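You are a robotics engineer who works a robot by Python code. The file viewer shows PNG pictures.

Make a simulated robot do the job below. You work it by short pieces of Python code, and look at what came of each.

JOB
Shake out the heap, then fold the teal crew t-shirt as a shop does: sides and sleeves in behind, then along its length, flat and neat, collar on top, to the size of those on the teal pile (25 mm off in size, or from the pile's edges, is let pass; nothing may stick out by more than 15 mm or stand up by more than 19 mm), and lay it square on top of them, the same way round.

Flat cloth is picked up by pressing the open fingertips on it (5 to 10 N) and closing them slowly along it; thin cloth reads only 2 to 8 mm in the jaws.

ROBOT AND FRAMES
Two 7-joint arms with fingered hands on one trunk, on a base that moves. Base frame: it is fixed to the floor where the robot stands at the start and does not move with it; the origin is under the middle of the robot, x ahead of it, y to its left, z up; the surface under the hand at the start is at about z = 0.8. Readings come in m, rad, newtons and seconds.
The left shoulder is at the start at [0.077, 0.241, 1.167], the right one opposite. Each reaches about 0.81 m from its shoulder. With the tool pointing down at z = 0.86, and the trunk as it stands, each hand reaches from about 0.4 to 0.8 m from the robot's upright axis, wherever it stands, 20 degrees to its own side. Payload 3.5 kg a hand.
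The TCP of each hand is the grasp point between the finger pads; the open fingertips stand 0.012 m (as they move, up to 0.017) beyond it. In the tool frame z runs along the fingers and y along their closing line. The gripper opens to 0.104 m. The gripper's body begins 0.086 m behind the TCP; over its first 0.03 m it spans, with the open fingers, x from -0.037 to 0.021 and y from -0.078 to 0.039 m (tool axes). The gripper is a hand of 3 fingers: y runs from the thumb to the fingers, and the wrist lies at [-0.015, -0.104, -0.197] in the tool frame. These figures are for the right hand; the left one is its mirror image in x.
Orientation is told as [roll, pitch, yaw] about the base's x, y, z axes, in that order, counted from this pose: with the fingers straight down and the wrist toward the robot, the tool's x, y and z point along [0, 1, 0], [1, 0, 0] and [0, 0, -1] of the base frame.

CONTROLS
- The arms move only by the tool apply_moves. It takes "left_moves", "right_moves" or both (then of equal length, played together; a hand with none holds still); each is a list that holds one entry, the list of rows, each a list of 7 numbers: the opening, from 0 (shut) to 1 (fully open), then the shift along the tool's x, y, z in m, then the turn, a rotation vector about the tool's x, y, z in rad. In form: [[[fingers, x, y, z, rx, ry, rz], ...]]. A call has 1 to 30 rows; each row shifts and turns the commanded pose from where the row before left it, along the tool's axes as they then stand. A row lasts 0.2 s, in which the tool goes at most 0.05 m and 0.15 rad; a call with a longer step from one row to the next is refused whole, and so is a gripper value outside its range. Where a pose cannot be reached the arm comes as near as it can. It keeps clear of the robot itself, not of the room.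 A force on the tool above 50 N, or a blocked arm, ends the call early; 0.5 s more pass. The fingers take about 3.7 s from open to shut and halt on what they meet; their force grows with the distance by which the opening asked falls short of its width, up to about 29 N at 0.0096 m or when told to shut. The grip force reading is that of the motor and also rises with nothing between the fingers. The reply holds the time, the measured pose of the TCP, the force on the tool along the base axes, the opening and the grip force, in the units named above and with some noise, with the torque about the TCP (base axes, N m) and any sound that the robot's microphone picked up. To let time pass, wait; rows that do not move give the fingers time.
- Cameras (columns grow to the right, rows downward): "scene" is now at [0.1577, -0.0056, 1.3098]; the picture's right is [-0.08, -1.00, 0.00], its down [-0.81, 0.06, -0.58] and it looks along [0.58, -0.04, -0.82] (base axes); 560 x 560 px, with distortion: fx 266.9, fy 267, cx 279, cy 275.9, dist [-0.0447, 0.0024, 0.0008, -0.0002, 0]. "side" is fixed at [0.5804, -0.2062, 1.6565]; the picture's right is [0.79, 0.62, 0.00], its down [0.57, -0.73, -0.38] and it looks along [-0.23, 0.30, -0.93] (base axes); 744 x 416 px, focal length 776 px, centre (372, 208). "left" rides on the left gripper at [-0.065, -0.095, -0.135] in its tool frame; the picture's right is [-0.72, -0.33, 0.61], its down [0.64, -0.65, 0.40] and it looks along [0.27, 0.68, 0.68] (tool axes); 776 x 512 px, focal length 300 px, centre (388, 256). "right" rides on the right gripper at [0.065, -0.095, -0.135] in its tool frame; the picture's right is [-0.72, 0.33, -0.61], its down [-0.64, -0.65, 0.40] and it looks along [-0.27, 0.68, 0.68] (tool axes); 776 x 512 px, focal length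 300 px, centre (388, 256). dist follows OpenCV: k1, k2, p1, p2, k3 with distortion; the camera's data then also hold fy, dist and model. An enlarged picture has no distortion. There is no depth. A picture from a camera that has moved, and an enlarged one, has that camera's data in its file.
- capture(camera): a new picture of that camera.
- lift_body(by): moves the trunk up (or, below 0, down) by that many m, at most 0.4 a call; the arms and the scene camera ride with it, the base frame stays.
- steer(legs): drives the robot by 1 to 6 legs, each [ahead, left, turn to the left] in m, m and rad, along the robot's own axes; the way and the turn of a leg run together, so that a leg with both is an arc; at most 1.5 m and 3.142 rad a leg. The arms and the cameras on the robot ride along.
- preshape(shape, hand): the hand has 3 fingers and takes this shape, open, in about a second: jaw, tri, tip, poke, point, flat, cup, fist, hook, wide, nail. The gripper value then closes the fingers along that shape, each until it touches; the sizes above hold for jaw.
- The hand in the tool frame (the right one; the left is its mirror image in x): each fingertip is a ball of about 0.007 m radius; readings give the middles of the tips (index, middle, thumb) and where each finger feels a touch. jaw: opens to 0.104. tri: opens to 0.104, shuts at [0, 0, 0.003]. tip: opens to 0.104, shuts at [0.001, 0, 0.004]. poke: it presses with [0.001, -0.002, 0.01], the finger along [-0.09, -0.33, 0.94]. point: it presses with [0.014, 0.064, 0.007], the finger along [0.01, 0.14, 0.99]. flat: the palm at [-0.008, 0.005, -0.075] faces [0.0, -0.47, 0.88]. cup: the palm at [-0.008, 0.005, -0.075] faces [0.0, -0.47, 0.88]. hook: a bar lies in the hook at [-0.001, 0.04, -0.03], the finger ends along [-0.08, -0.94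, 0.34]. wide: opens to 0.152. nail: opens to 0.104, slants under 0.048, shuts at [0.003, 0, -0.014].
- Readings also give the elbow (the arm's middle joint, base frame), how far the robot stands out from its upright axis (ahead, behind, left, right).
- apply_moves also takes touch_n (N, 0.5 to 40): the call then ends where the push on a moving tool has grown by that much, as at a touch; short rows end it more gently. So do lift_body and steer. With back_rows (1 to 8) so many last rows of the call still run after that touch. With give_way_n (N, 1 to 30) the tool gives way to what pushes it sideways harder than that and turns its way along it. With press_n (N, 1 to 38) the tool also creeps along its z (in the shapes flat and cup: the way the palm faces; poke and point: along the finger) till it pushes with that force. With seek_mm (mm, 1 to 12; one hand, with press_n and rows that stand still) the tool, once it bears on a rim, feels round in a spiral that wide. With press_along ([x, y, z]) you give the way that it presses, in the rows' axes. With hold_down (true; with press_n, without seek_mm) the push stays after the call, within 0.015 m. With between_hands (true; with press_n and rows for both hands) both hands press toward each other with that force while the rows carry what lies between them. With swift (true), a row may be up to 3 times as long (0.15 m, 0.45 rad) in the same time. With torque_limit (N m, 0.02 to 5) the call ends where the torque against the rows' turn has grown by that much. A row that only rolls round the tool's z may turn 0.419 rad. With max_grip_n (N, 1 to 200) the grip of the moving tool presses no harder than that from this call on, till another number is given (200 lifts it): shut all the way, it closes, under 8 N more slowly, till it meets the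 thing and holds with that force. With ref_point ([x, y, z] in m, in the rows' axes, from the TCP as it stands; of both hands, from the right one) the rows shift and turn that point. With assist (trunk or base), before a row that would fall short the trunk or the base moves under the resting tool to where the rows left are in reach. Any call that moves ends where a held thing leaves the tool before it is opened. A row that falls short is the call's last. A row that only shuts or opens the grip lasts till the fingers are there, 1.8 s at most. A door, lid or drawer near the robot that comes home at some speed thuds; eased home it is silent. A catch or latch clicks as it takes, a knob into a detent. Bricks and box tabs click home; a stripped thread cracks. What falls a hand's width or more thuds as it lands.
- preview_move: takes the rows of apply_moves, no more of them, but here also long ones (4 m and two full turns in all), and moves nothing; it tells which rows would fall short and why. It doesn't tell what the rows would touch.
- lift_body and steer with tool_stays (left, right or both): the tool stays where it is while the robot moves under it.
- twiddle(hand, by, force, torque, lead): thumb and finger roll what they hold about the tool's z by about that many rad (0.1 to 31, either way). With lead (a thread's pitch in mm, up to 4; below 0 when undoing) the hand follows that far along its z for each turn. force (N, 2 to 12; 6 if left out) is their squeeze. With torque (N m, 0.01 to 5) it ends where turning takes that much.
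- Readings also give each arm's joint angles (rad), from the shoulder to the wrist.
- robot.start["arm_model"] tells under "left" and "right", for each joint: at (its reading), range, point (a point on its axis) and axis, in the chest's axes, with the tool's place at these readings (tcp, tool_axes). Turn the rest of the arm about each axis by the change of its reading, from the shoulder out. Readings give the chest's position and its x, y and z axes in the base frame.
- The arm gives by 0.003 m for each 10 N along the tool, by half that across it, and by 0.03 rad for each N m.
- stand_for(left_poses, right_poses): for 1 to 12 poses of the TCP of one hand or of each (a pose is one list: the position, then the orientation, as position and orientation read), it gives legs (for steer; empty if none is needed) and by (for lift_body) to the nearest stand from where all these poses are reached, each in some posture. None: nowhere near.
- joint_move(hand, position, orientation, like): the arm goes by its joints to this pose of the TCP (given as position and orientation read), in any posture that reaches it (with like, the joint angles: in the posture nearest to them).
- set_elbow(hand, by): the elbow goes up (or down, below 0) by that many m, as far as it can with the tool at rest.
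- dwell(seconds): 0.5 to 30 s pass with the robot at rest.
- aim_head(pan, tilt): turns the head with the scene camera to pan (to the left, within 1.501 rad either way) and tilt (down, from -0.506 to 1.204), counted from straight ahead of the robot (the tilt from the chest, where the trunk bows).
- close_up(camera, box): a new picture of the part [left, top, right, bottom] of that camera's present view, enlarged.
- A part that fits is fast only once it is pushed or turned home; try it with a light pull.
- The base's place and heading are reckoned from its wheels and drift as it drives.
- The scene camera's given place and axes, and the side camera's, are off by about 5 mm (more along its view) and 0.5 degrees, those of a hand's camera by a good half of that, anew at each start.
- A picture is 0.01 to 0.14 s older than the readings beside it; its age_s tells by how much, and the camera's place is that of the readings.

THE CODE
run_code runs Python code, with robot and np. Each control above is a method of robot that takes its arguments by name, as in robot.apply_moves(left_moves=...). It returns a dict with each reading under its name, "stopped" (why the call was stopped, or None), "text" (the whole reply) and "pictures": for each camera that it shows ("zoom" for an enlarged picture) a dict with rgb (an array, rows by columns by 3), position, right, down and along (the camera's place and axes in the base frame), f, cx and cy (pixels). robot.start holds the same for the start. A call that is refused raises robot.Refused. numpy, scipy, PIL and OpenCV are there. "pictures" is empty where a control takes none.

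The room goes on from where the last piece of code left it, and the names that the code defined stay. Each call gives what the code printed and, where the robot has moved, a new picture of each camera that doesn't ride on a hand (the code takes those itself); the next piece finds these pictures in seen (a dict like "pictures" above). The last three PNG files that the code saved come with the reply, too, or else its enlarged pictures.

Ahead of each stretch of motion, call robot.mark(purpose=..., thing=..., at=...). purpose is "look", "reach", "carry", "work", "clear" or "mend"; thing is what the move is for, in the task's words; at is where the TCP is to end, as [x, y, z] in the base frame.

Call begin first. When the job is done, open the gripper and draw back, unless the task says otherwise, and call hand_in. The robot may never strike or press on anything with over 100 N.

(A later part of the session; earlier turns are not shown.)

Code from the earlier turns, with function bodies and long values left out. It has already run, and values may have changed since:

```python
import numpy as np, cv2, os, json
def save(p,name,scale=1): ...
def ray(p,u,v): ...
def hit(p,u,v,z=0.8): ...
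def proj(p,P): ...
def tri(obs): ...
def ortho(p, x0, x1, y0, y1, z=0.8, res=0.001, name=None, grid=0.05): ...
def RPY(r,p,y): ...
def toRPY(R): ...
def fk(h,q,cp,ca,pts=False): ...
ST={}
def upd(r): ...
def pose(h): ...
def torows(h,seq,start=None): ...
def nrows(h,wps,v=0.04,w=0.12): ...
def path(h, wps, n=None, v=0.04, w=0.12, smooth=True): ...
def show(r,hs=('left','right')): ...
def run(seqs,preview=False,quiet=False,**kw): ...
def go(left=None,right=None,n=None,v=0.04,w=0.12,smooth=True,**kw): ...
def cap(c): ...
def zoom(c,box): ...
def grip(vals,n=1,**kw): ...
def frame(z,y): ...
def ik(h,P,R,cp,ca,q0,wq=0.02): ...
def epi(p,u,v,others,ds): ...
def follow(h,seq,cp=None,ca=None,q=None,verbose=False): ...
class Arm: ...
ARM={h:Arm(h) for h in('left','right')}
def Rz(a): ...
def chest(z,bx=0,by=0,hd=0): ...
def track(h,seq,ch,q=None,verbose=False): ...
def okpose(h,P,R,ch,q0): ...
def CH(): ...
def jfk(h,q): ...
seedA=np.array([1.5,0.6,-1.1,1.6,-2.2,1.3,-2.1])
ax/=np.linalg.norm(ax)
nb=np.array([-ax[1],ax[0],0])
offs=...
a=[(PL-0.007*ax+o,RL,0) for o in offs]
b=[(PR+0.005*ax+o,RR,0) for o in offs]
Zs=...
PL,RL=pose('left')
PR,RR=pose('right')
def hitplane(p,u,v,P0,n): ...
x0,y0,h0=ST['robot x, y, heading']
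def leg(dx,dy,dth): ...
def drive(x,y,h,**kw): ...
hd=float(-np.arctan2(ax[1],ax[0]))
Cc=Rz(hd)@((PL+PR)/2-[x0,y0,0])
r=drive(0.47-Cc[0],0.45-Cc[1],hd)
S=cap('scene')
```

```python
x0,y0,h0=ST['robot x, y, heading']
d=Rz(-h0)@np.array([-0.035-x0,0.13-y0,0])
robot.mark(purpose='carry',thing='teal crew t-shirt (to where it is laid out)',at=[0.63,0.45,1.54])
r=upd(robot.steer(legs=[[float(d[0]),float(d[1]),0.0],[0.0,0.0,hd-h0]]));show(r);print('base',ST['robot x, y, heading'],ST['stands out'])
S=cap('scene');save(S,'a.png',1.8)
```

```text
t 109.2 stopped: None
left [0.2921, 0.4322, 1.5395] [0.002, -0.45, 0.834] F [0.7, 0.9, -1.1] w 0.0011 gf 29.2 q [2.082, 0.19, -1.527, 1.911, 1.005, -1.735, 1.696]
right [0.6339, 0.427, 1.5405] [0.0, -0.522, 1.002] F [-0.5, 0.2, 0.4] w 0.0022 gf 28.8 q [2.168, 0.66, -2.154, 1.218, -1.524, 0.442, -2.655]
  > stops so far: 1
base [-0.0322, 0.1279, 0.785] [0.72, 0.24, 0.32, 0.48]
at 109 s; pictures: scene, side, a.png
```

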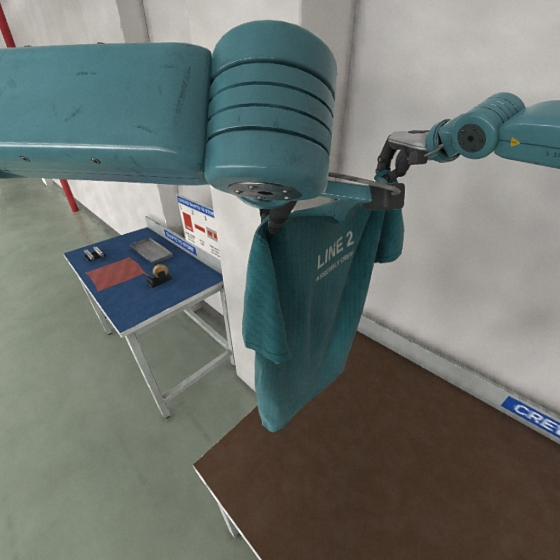

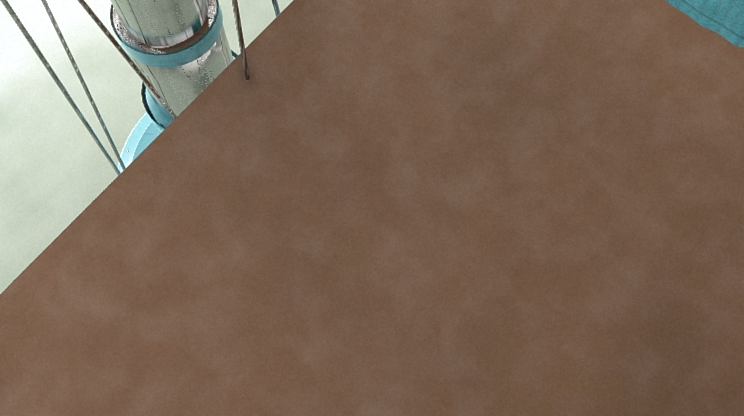

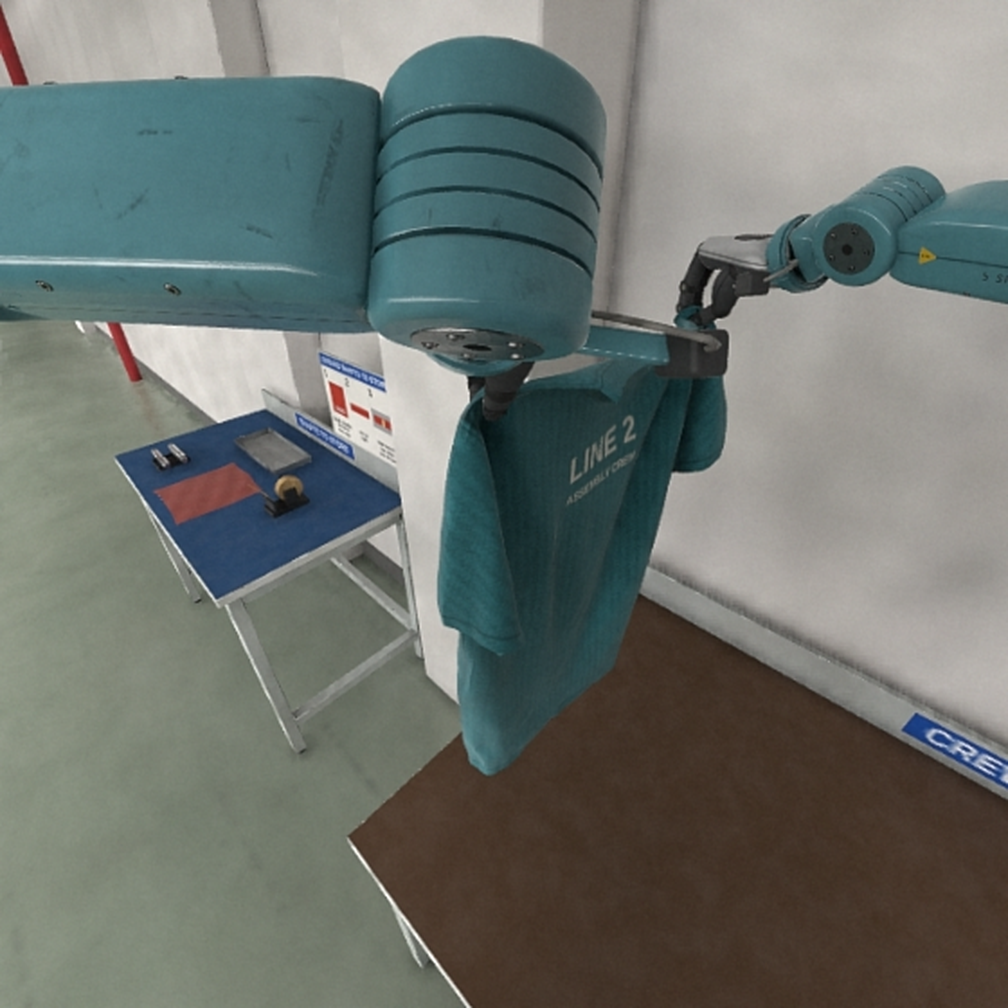

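```python
SD=cap('side');PL,RL=pose('left');PR,RR=pose('right')
for uv in [(668,2),(705,25),(742,47)]: print([hitplane(SD,*uv,np.array([0,yy,0]),np.array([0,1,0])) for yy in (0.38,0.43,0.48)])
bx,by,bh=ST['robot x, y, heading']
for cz,z in ((1.52,1.44),(1.45,1.35),(1.35,1.25),(1.25,1.1),(1.2,0.95),(1.2,0.82),(1.17,0.82)):
    ch=chest(cz,bx,by,bh);s=''
    for dy in np.arange(0.2,-0.25,-0.04):
        c_,C_=ch
        q,e,ps=ARM['left'].ik(C_.T@(np.array([PL[0],PL[1]+dy,z])-c_),C_.T@RL,np.array([1.6,0.3,-1.4,1.9,1.0,-1.6,1.6]),it=50)
        q2,e2,ps2=ARM['right'].ik(C_.T@(np.array([PR[0],PR[1]+dy,z])-c_),C_.T@RR,seedA,it=50)
        s+=' %+.2f:%s%s(%.2f)'%(dy,'L' if e<0.002 else '-','R' if e2<0.002 else '-',ps[5][0])
    print(cz,z,s)
def both(wps,RLn=None,RRn=None,**kw):
    PL,RL=pose('left');PR,RR=pose('right')
    return go(left=[(PL+np.array(d),RL if RLn is None else RLn,0) for d in wps],right=[(PR+np.array(d),RR if RRn is None else RRn,0) for d in wps],**kw)
both([[0,0.08,-0.10],[0,-0.08,-0.30]],preview=True);
```

```text
[array([0.5115, 0.38  , 0.9875]), array([0.5057, 0.43  , 0.9304]), array([0.4998, 0.48  , 0.8734])]
[array([0.5558, 0.38  , 0.9858]), array([0.5537, 0.43  , 0.9286]), array([0.5516, 0.48  , 0.8714])]
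[array([0.5986, 0.38  , 0.9854]), array([0.6001, 0.43  , 0.9281]), array([0.6017, 0.48  , 0.8709])]
1.52 1.44  +0.20:L-(0.40) +0.16:L-(0.37) +0.12:LR(0.34) +0.08:LR(0.31) +0.04:LR(0.29) -0.00:LR(0.26) -0.04:LR(0.23) -0.08:LR(0.20) -0.12:LR(0.17) -0.16:LR(0.14) -0.20:-R(0.13) -0.24:-R(0.11)
1.45 1.35  +0.20:L-(0.39) +0.16:LR(0.36) +0.12:LR(0.33) +0.08:LR(0.30) +0.04:LR(0.27) -0.00:LR(0.25) -0.04:LR(0.22) -0.08:LR(0.19) -0.12:LR(0.16) -0.16:LR(0.13) -0.20:-R(0.12) -0.24:-R(0.11)
1.35 1.25  +0.20:L-(0.37) +0.16:LR(0.34) +0.12:LR(0.31) +0.08:LR(0.28) +0.04:LR(0.26) -0.00:LR(0.23) -0.04:LR(0.20) -0.08:LR(0.17) -0.12:LR(0.14) -0.16:-R(0.12) -0.20:-R(0.11) -0.24:-R(0.10)
1.25 1.1  +0.20:LR(0.36) +0.16:LR(0.33) +0.12:LR(0.30) +0.08:LR(0.27) +0.04:LR(0.24) -0.00:LR(0.22) -0.04:LR(0.19) -0.08:LR(0.16) -0.12:LR(0.13) -0.16:-R(0.12) -0.20:-R(0.11) -0.24:-R(0.10)
1.2 0.95  +0.20:L-(0.36) +0.16:LR(0.33) +0.12:LR(0.31) +0.08:LR(0.28) +0.04:LR(0.25) -0.00:LR(0.22) -0.04:LR(0.19) -0.08:LR(0.17) -0.12:-R(0.15) -0.16:-R(0.14) -0.20:-R(0.13) -0.24:--(0.13)
1.2 0.82  +0.20:L-(0.38) +0.16:L-(0.35) +0.12:LR(0.33) +0.08:LR(0.30) +0.04:LR(0.27) -0.00:LR(0.24) -0.04:LR(0.21) -0.08:LR(0.19) -0.12:LR(0.16) -0.16:-R(0.14) -0.20:LR(0.10) -0.24:-R(0.07)
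1.17 0.82  +0.20:L-(0.37) +0.16:LR(0.35) +0.12:LR(0.32) +0.08:LR(0.29) +0.04:LR(0.26) -0.00:LR(0.24) -0.04:LR(0.21) -0.08:LR(0.18) -0.12:-R(0.16) -0.16:-R(0.15) -0.20:LR(0.10) -0.24:-R(0.07)
preview 10 rows: every row is in reach
left fingertips at the last pose, as now bent (base frame): [[0.302, 0.353, 1.239], [0.289, 0.362, 1.239], [0.29, 0.349, 1.237]]
right fingertips at the last pose, as now bent (base frame): [[0.632, 0.355, 1.241], [0.646, 0.346, 1.241], [0.633, 0.345, 1.239]]
at 112 s; pictures: scene, side
```

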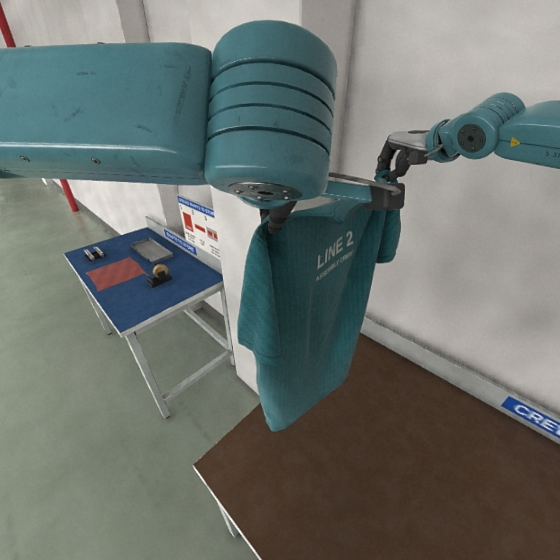

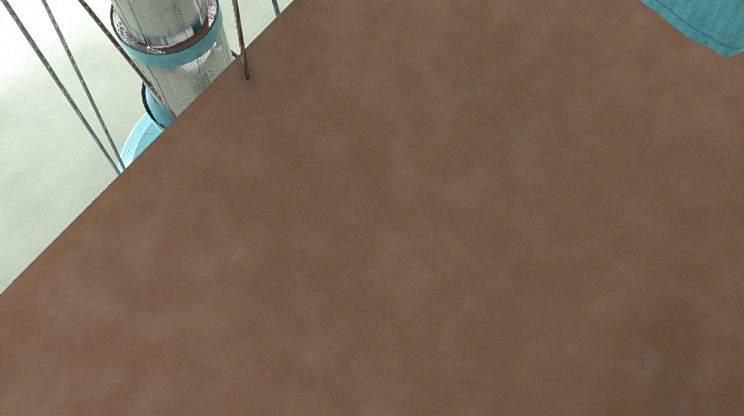

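```python
wp=[[0,0.10,-0.10],[0,0.085,-0.135],[0,-0.03,-0.255]]
r=both(wp,preview=True,v=0.022)
def strafe(dy,dx=None,**kw):
    x0,y0,h0=ST['robot x, y, heading'];dx=(BX-x0) if dx is None else dx;d=Rz(-h0)@np.array([dx,dy,0])
    r=upd(robot.steer(legs=[[float(d[0]),float(d[1]),0.0]],**kw));show(r);print('base',ST['robot x, y, heading']);return r
BX=-0.032
if 'every row is in reach' in r['text']:
    robot.mark(purpose='work',thing='teal crew t-shirt (lay it out face down)',at=[0.634,-0.24,0.82])
    both(wp,v=0.022)
    strafe(-0.2)
    S=cap('scene');save(S,'a.png',1.8)
```

```text
preview 16 rows: every row is in reach
left fingertips at the last pose, as now bent (base frame): [[0.302, 0.403, 1.284], [0.289, 0.412, 1.284], [0.29, 0.399, 1.282]]
right fingertips at the last pose, as now bent (base frame): [[0.633, 0.405, 1.285], [0.647, 0.395, 1.286], [0.633, 0.395, 1.284]]
t 118.6 stopped: None
left [0.2917, 0.4012, 1.2846] [0.002, -0.45, 0.834] F [0.4, 0.8, -0.9] w 0.0011 gf 28.9 q [1.578, 0.019, -1.932, 1.977, 0.469, -1.799, 2.089]
right [0.6338, 0.3963, 1.2852] [-0.002, -0.522, 1.004] F [-1.2, 0.3, 0.6] w 0.0022 gf 29.0 q [1.384, 0.855, -1.66, 1.37, -2.702, 0.33, -1.99]
  > left joints allow a turn about the tool's z of: [1.92, -1.047]
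  > right joints allow a turn about the tool's z of: [2.269, -1.222]
  > stops so far: 1
t 120.6 stopped: None
left [0.2929, 0.2051, 1.2846] [0.002, -0.45, 0.836] F [0.7, 1.0, -0.5] w 0.0011 gf 29.1 q [1.578, 0.021, -1.932, 1.977, 0.469, -1.799, 2.087]
right [0.635, 0.2006, 1.2857] [0.0, -0.522, 1.004] F [-1.0, 0.5, -0.3] w 0.0022 gf 28.8 q [1.386, 0.853, -1.663, 1.368, -2.698, 0.33, -1.99]
  > stops so far: 1
base [-0.036, -0.0681, 0.787]
at 121 s; pictures: scene, side, a.png
```

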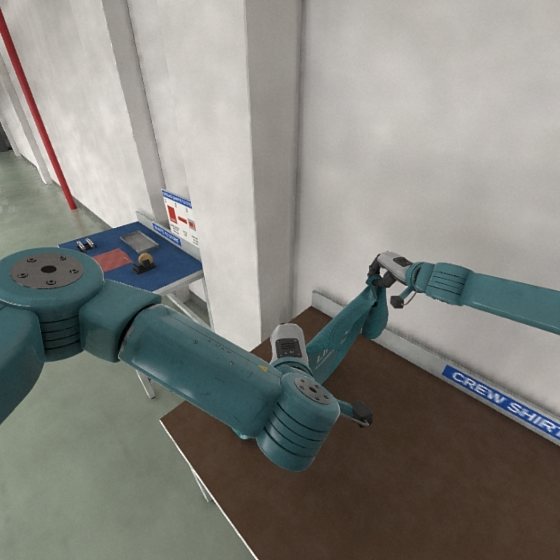

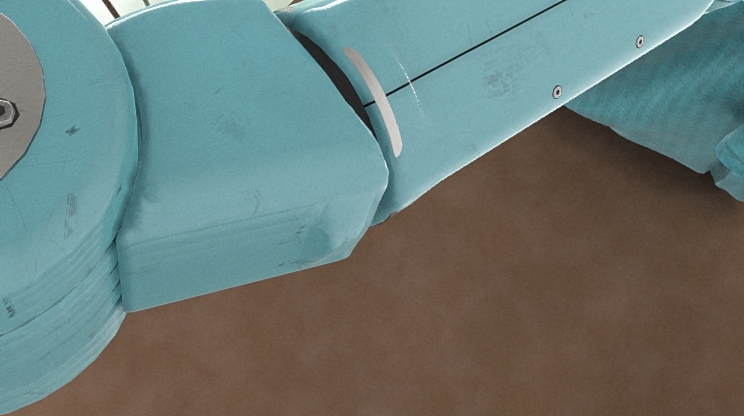

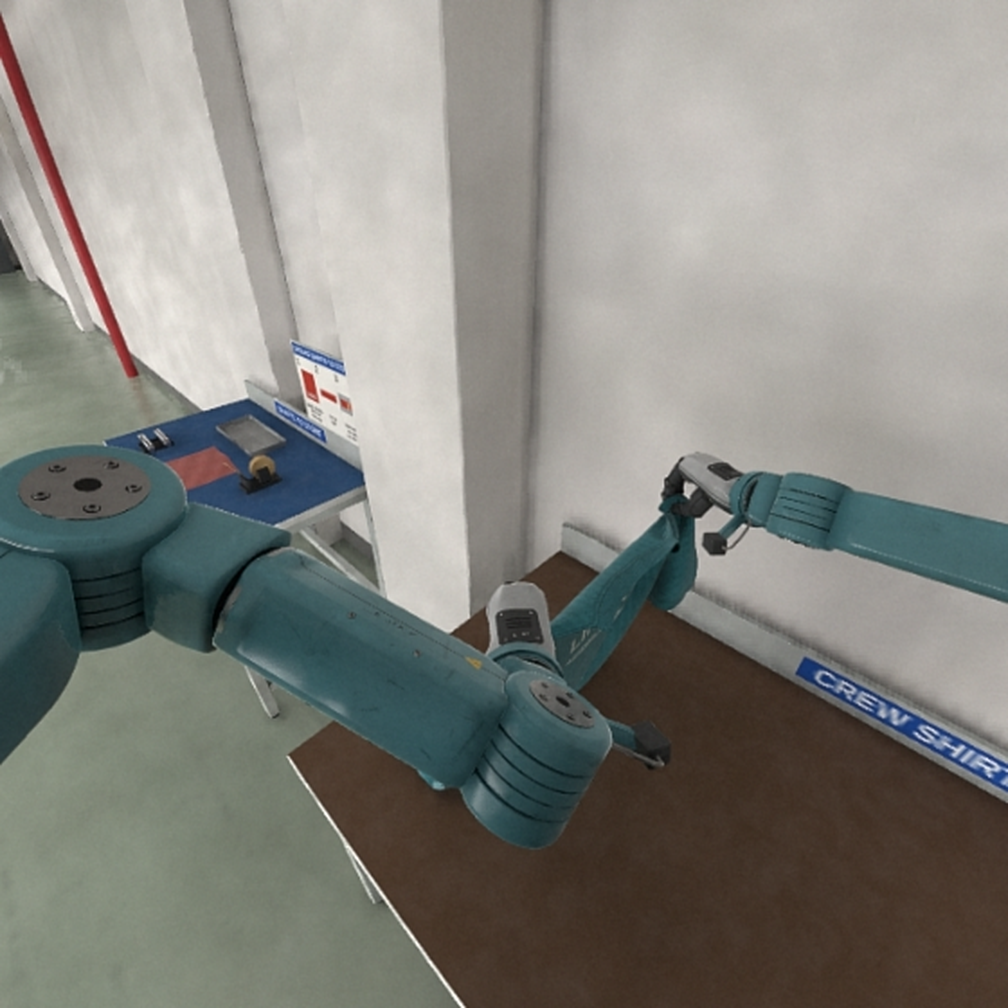

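```python
r=upd(robot.lift_body(by=-0.15));show(r)
if not r['stopped']:
    strafe(-0.2)
Lc=cap('left');save(Lc,'b.png',1.2);Rc=cap('right');save(Rc,'c.png',1.2)
print(ST['chest position'],ST['chest axes'])
```

```text
t 125.6 stopped: None
left [0.2929, 0.2065, 1.1359] [0.0, -0.45, 0.836] F [0.4, 0.7, -0.6] w 0.0011 gf 28.8 q [0.888, 0.066, -1.354, 2.007, -0.246, -1.927, 1.297]
right [0.6349, 0.2014, 1.1364] [0.0, -0.52, 1.004] F [-1.3, 0.5, 1.2] w 0.0022 gf 28.9 q [1.216, 0.88, -1.354, 1.429, -2.588, 0.417, -2.272]
  > stops so far: 1
t 127.5 stopped: None
left [0.2965, 0.0114, 1.1351] [0.002, -0.452, 0.838] F [0.9, 0.8, -0.9] w 0.0011 gf 29.1 q [0.888, 0.066, -1.358, 2.007, -0.246, -1.927, 1.299]
right [0.6388, 0.0071, 1.1356] [0.0, -0.52, 1.005] F [-1.5, 0.0, 0.5] w 0.0022 gf 29.3 q [1.216, 0.878, -1.354, 1.428, -2.588, 0.417, -2.271]
  > stops so far: 1
base [-0.0301, -0.266, 0.783]
[-0.0222, -0.255, 1.3708] [[0.7065, 0.7069, -0.0332], [-0.7073, 0.7069, 0.0004], [0.0238, 0.0232, 0.9994]]
at 128 s; pictures: scene, side, b.png, c.png
```

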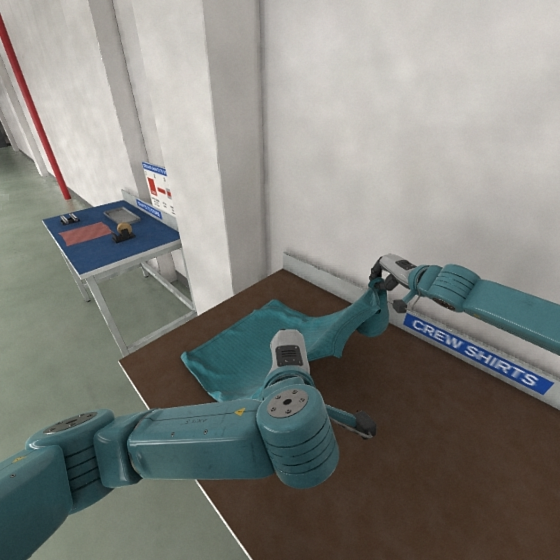

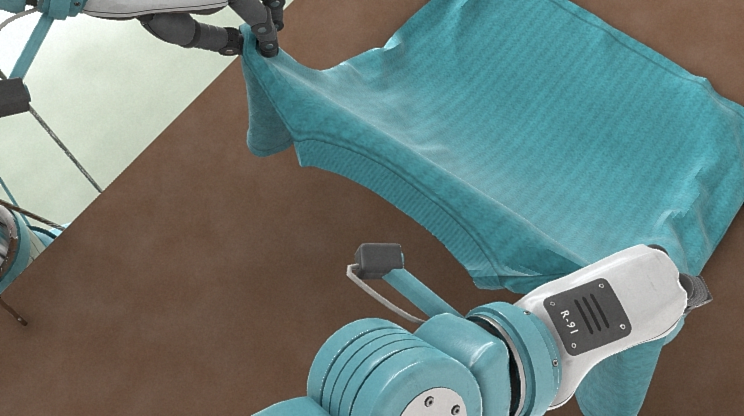

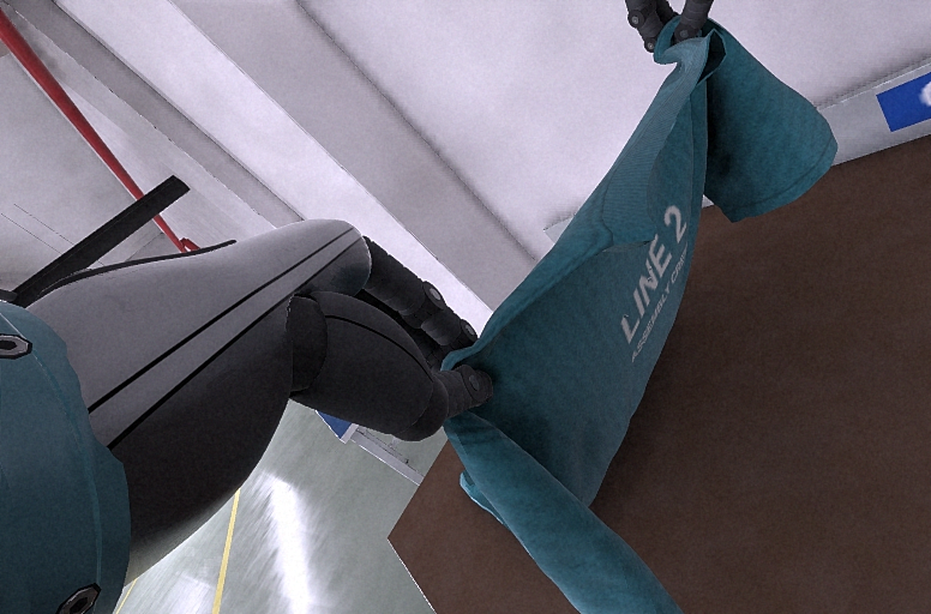

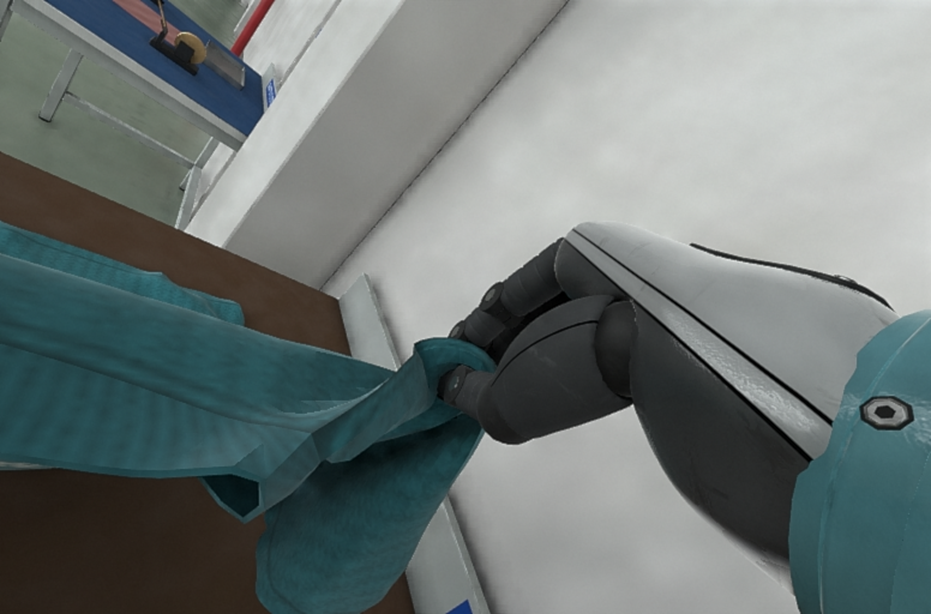

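```python
r=upd(robot.lift_body(by=-0.15));show(r)
if not r['stopped']:
    strafe(-0.18)
Lc=cap('left');save(Lc,'b.png',1.2);Rc=cap('right');save(Rc,'c.png',1.2)
print(ST['chest position'],ST['chest axes'])
S=cap('scene');ortho(S,0.05,0.95,-0.45,0.62,res=0.0011,name='a.png',grid=0.1);
```

```text
t 132.3 stopped: None
left [0.2961, 0.011, 0.9862] [0.0, -0.452, 0.838] F [0.5, 0.8, -0.1] w 0.0011 gf 28.6 q [0.929, 0.044, -1.386, 2.08, -0.311, -2.011, 1.278]
right [0.6381, 0.0069, 0.9868] [0.0, -0.522, 1.005] F [-1.2, 0.7, 0.5] w 0.0022 gf 29.0 q [1.114, 0.935, -1.122, 1.588, -2.618, 0.518, -2.344]
  > stops so far: 1
t 134.2 stopped: None
left [0.2989, -0.1635, 0.9853] [0.002, -0.452, 0.839] F [0.4, 1.0, -0.5] w 0.0011 gf 29.0 q [0.927, 0.045, -1.386, 2.079, -0.311, -2.011, 1.279]
right [0.6409, -0.1668, 0.9855] [0.0, -0.52, 1.007] F [-1.1, 0.3, 0.4] w 0.0022 gf 28.7 q [1.114, 0.934, -1.124, 1.587, -2.618, 0.517, -2.344]
  > stops so far: 1
base [-0.0285, -0.4389, 0.788]
[0.0015, -0.4097, 1.2214] [[0.7005, 0.7043, -0.1152], [-0.709, 0.7052, 0.0003], [0.0814, 0.0814, 0.9933]]
at 135 s; pictures: scene, side, b.png, c.png, a.png
```

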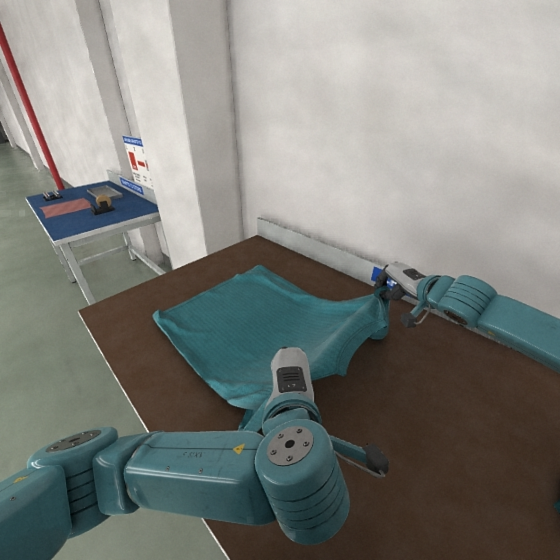

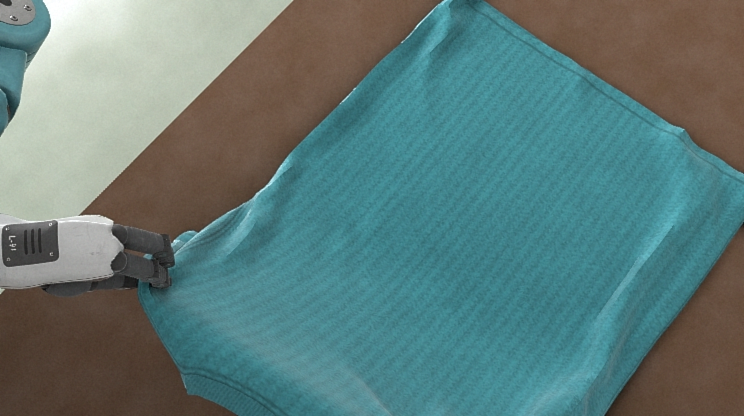

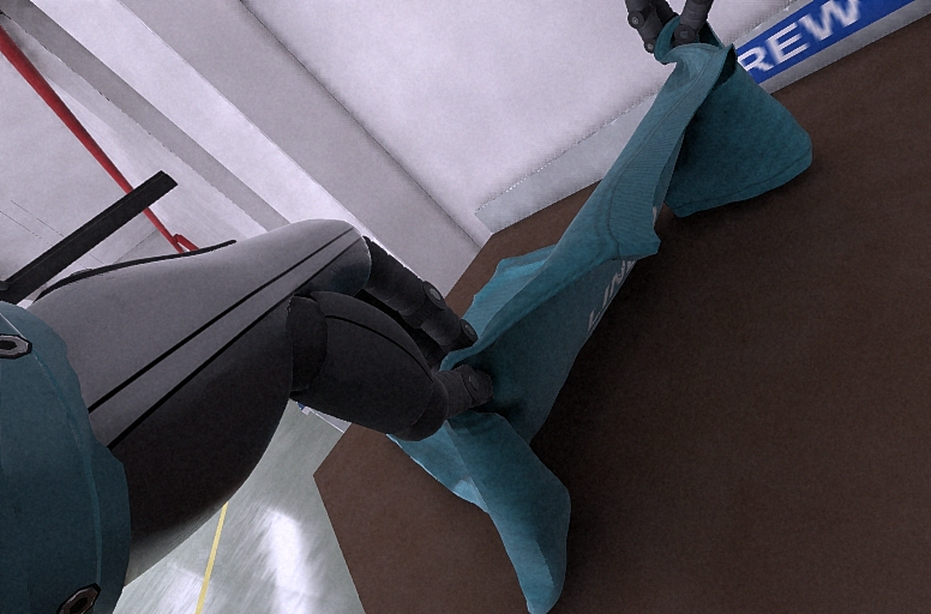

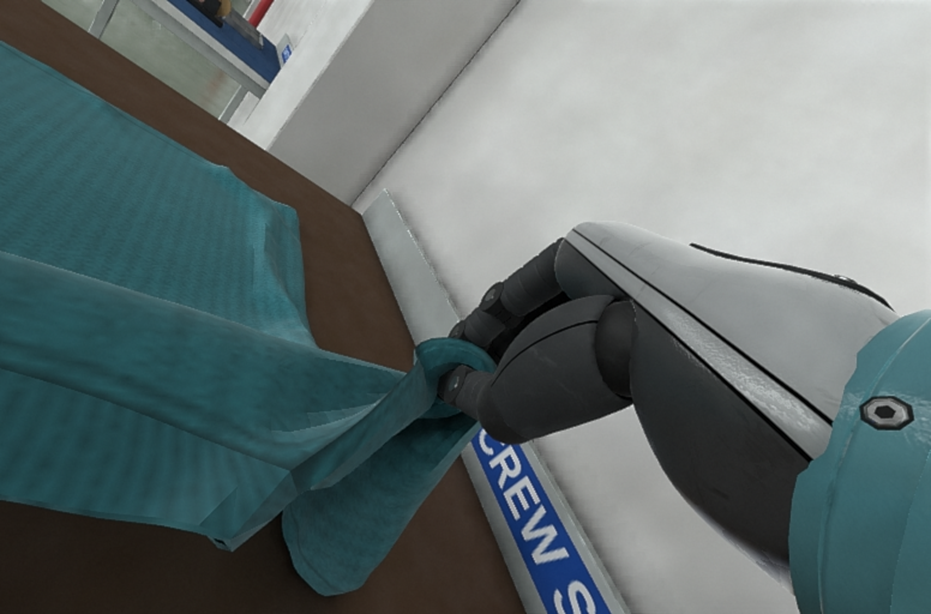

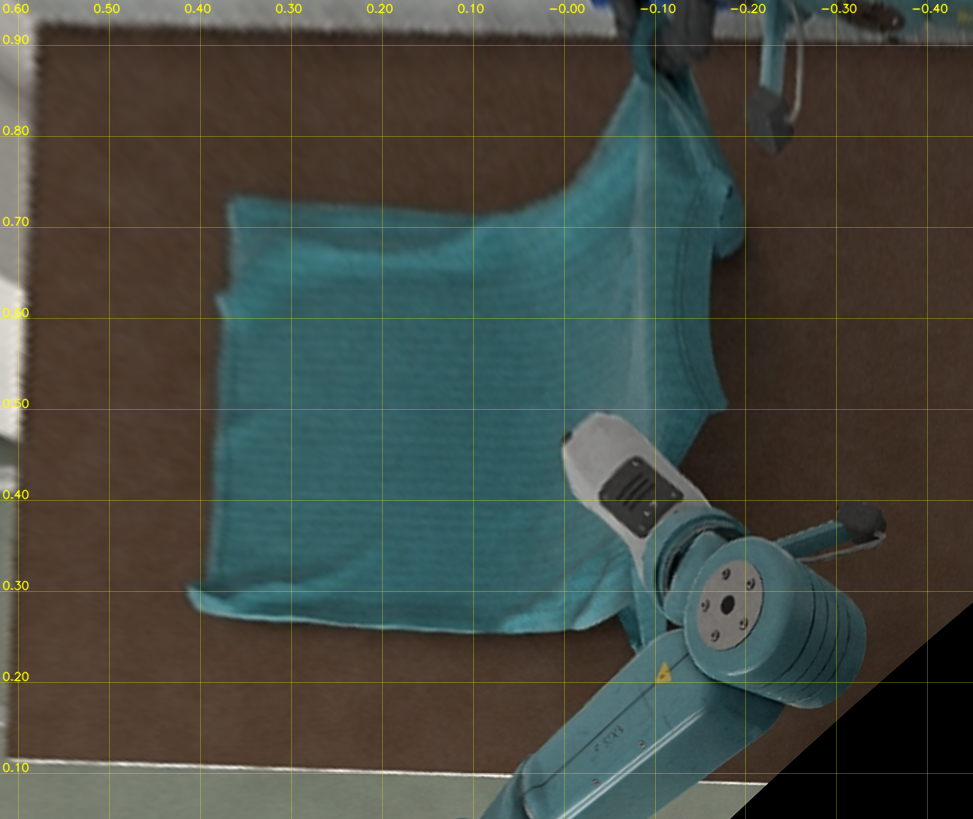

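```python
PL,RL=pose('left');PR,RR=pose('right')
RL2=RPY(0,-0.4,0.55);RR2=RPY(0,-0.42,1.02)
r=both([[0,-0.015,-0.10]],RLn=RL2,RRn=RR2,preview=True,v=0.02)
r2=both([[0,-0.015,-0.10],[0,-0.03,-0.165]],RLn=RL2,RRn=RR2,preview=True,v=0.02)
if 'every row is in reach' in r['text']:
    both([[0,-0.015,-0.10]],RLn=RL2,RRn=RR2,v=0.02)
    strafe(-0.07)
    Lc=cap('left');save(Lc,'b.png',1.2);Rc=cap('right');save(Rc,'c.png',1.2)
    S=cap('scene');ortho(S,0.05,0.95,-0.45,0.62,res=0.0011,name='a.png',grid=0.1);
```

```text
preview 6 rows: every row is in reach
left fingertips at the last pose, as now bent (base frame): [[0.309, -0.18, 0.884], [0.299, -0.167, 0.884], [0.297, -0.181, 0.883]]
right fingertips at the last pose, as now bent (base frame): [[0.639, -0.173, 0.885], [0.654, -0.182, 0.885], [0.64, -0.183, 0.884]]
preview 9 rows: every row is in reach
left fingertips at the last pose, as now bent (base frame): [[0.309, -0.195, 0.819], [0.299, -0.183, 0.819], [0.297, -0.196, 0.818]]
right fingertips at the last pose, as now bent (base frame): [[0.64, -0.188, 0.82], [0.654, -0.198, 0.821], [0.64, -0.199, 0.819]]
t 137.4 stopped: None
left [0.2996, -0.1781, 0.8856] [0.0, -0.403, 0.552] F [0.7, 0.6, 0.0] w 0.0011 gf 28.7 q [0.834, 0.243, -1.517, 2.023, -0.286, -1.55, 1.339]
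right [0.6414, -0.1818, 0.8847] [0.002, -0.419, 1.021] F [-1.3, 0.5, 0.7] w 0.0022 gf 28.9 q [1.021, 0.867, -1.197, 1.398, -2.62, 0.375, -2.384]
  > left joints allow a turn about the tool's z of: [1.745, -0.873]
  > right joints allow a turn about the tool's z of: [0.175, -0.175]
  > stops so far: 1
t 139.1 stopped: None
left [0.2943, -0.2493, 0.8854] [-0.004, -0.4, 0.55] F [0.7, 1.0, -0.4] w 0.0011 gf 29.1 q [0.833, 0.241, -1.515, 2.023, -0.284, -1.55, 1.34]
right [0.6361, -0.2532, 0.8847] [0.002, -0.419, 1.017] F [-1.4, 0.8, 0.2] w 0.0022 gf 29.2 q [1.021, 0.867, -1.197, 1.398, -2.62, 0.375, -2.384]
  > stops so far: 1
base [-0.0346, -0.5085, 0.788]
at 140 s; pictures: scene, side, b.png, c.png, a.png
```

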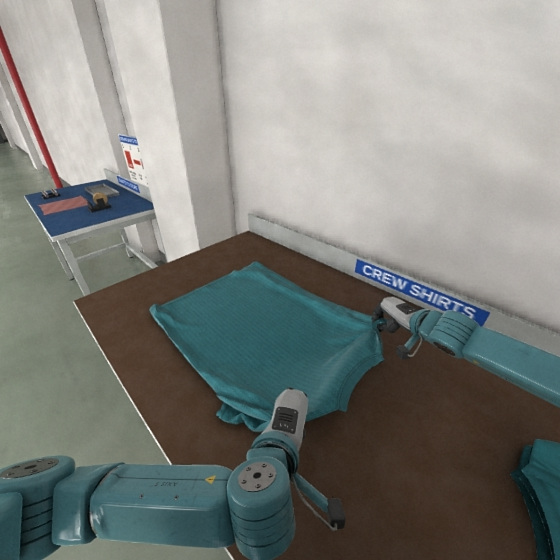

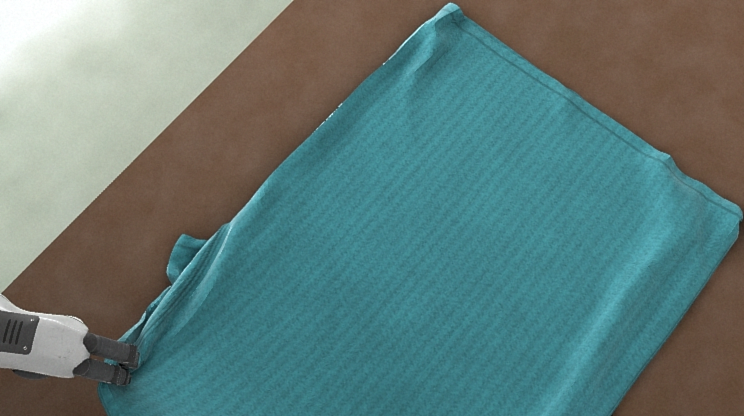

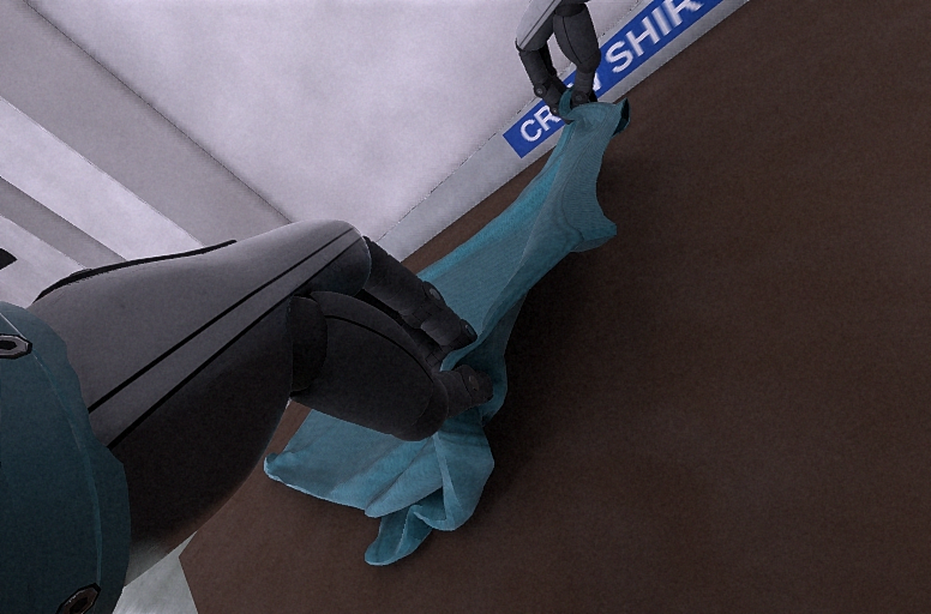

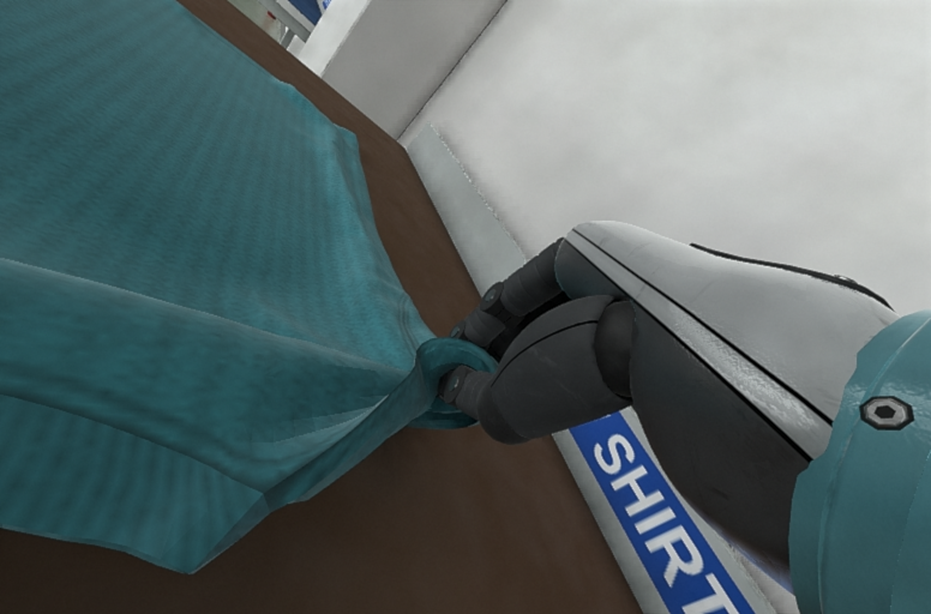

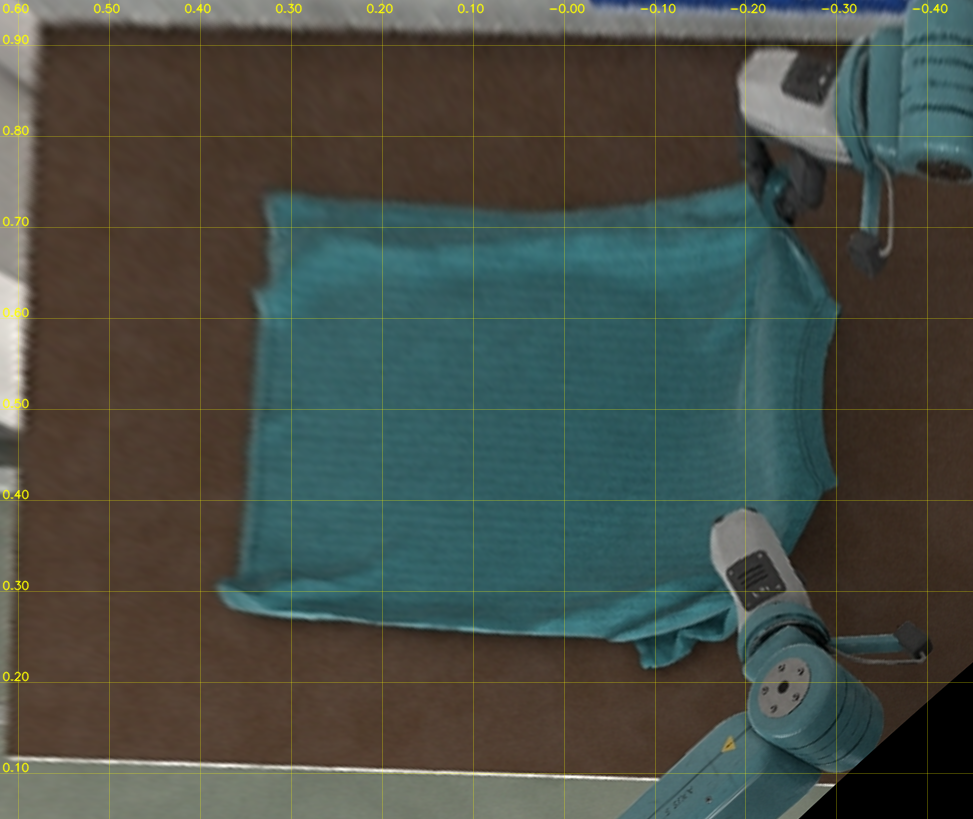

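```python
both([[0,-0.008,-0.04],[0,-0.008,-0.063]],v=0.015)
Lc=cap('left');save(Lc,'b.png',1.2);Rc=cap('right');save(Rc,'c.png',1.2)
S=cap('scene');u=proj(S,[0.66,-0.18,0.81]);save(zoom('scene',[u[0]-60,u[1]-50,u[0]+60,u[1]+70]),'a.png',1.6)
```

```text
t 141.0 stopped: None
left [0.2937, -0.2578, 0.8228] [-0.004, -0.401, 0.55] F [1.1, 0.7, 0.4] w 0.0011 gf 29.1 q [0.756, 0.229, -1.588, 1.854, -0.398, -1.421, 1.447]
right [0.636, -0.2615, 0.8216] [0.002, -0.419, 1.019] F [-1.0, 0.4, 2.0] w 0.0022 gf 29.0 q [0.876, 0.775, -1.108, 1.232, -2.697, 0.244, -2.428]
  > left joints allow a turn about the tool's z of: [1.92, -1.047]
  > right joints allow a turn about the tool's z of: [0.175, -0.175]
  > stops so far: 1
at 142 s; pictures: scene, side, b.png, c.png, a.png
```

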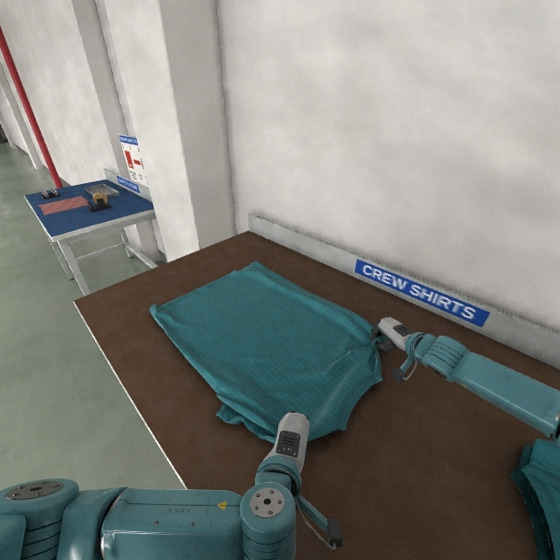

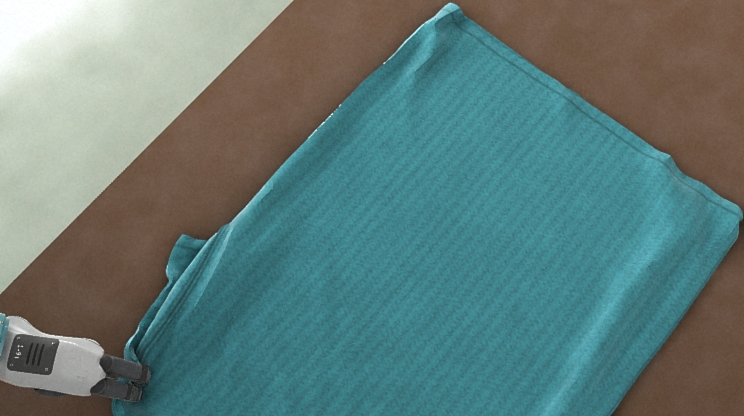

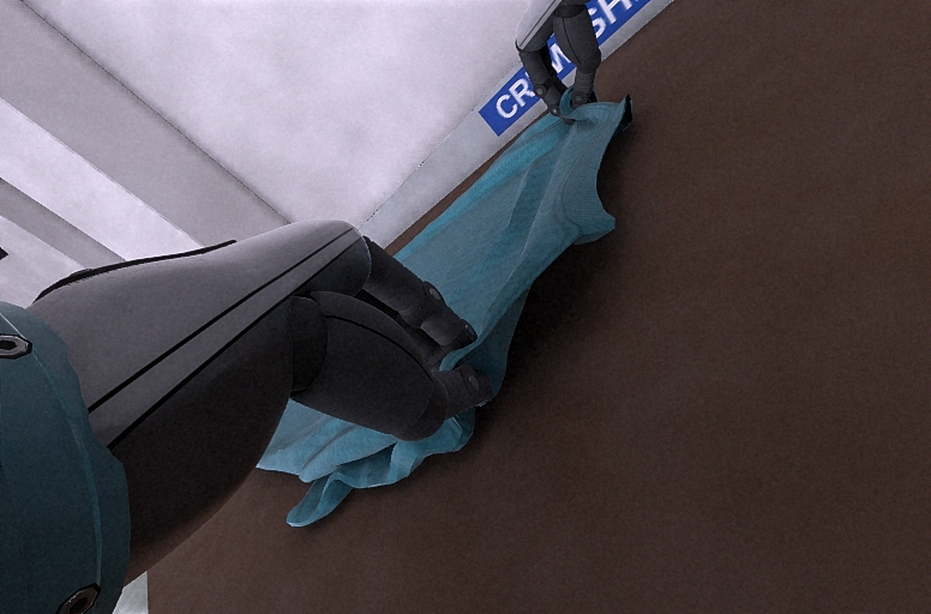

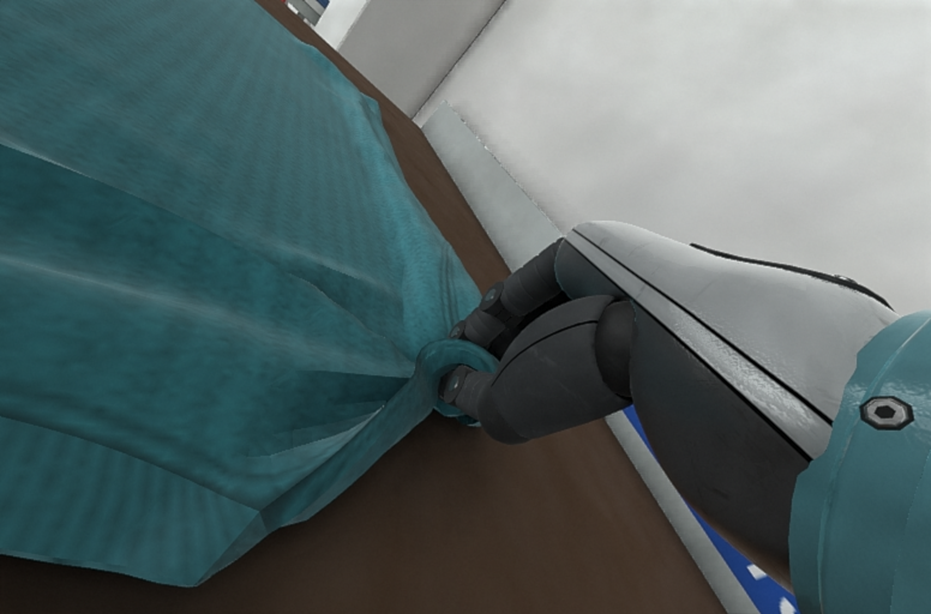

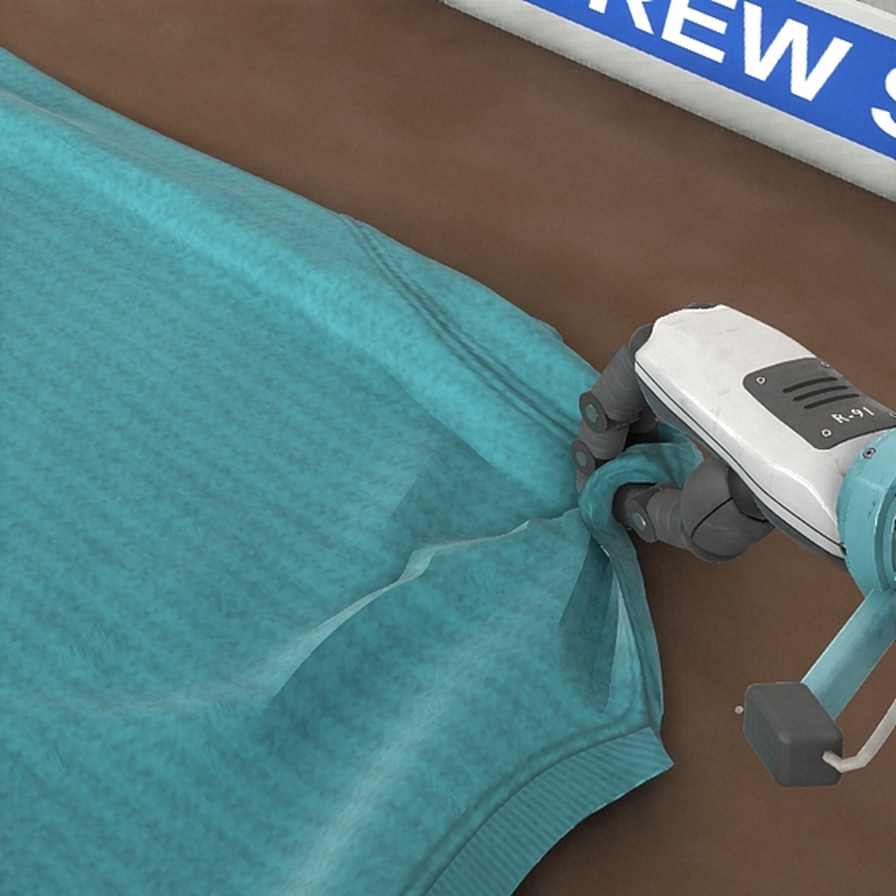

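```python
PL,RL=pose('left');PR,RR=pose('right')
offs=[([0,-0.008,0.002],0),([0,-0.016,0.003],0),([0,-0.016,0.003],0.15),([0,-0.016,0.004],0.3)]
a=[(PL+np.array(o),RL,g) for o,g in offs];b=[(PR+np.array(o),RR,g) for o,g in offs]
robot.mark(purpose='clear',thing='teal crew t-shirt (let go of the shoulders)',at=list(PR+[0,-0.06,0.15]))
run({'left':a,'right':b})
PL,RL=pose('left');PR,RR=pose('right')
wl=[(PL+[-0.005,-0.025,0.015],RL,0.35),(PL+[0.0,-0.04,0.05],RL,0.4),(PL+[0.02,0.0,0.16],RPY(0,-0.3,0.5),0.5)]
wr=[(PR+[0,-0.03,0.015],RR,0.35),(PR+[-0.005,-0.055,0.05],RR,0.4),(PR+[-0.03,-0.09,0.17],RPY(0,-0.4,0.95),0.5)]
r=go(left=wl,right=wr,v=0.025,preview=True)
if 'every row is in reach' in r['text']: go(left=wl,right=wr,v=0.025)
S=cap('scene');ortho(S,0.05,0.95,-0.45,0.62,res=0.0011,name='a.png',grid=0.1)
Lc=cap('left');save(Lc,'b.png',1.2);Rc=cap('right');save(Rc,'c.png',1.2)
```

```text
t 143.7 stopped: None
left [0.2936, -0.2733, 0.826] [-0.003, -0.4, 0.548] F [-0.2, 1.0, -0.4] w 0.0285 gf 0.2 q [0.738, 0.194, -1.593, 1.855, -0.414, -1.457, 1.436]
right [0.6362, -0.277, 0.8256] [0.0, -0.419, 1.019] F [-0.4, 1.0, 0.5] w 0.0296 gf 0.0 q [0.852, 0.826, -1.096, 1.29, -2.698, 0.248, -2.419]
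  > left joints allow a turn about the tool's z of: [1.92, -0.873]
  > right joints allow a turn about the tool's z of: [0.175, -0.175]
  > stops so far: 1
preview 9 rows: left hand would fall short: row 3, 4 (row 3: the arm would meet the robot's body; short by 0.011 m and 0.0 rad; another posture of the arm reaches the last pose; with assist the robot looks for a place from which the rows are in reach)
left fingertips at the last pose, as now bent (base frame): [[0.336, -0.269, 0.989], [0.329, -0.253, 0.989], [0.295, -0.284, 0.976]]
right fingertips at the last pose, as now bent (base frame): [[0.614, -0.346, 1.001], [0.628, -0.356, 1.001], [0.594, -0.384, 0.984]]
at 144 s; pictures: scene, side, a.png, b.png, c.png
```

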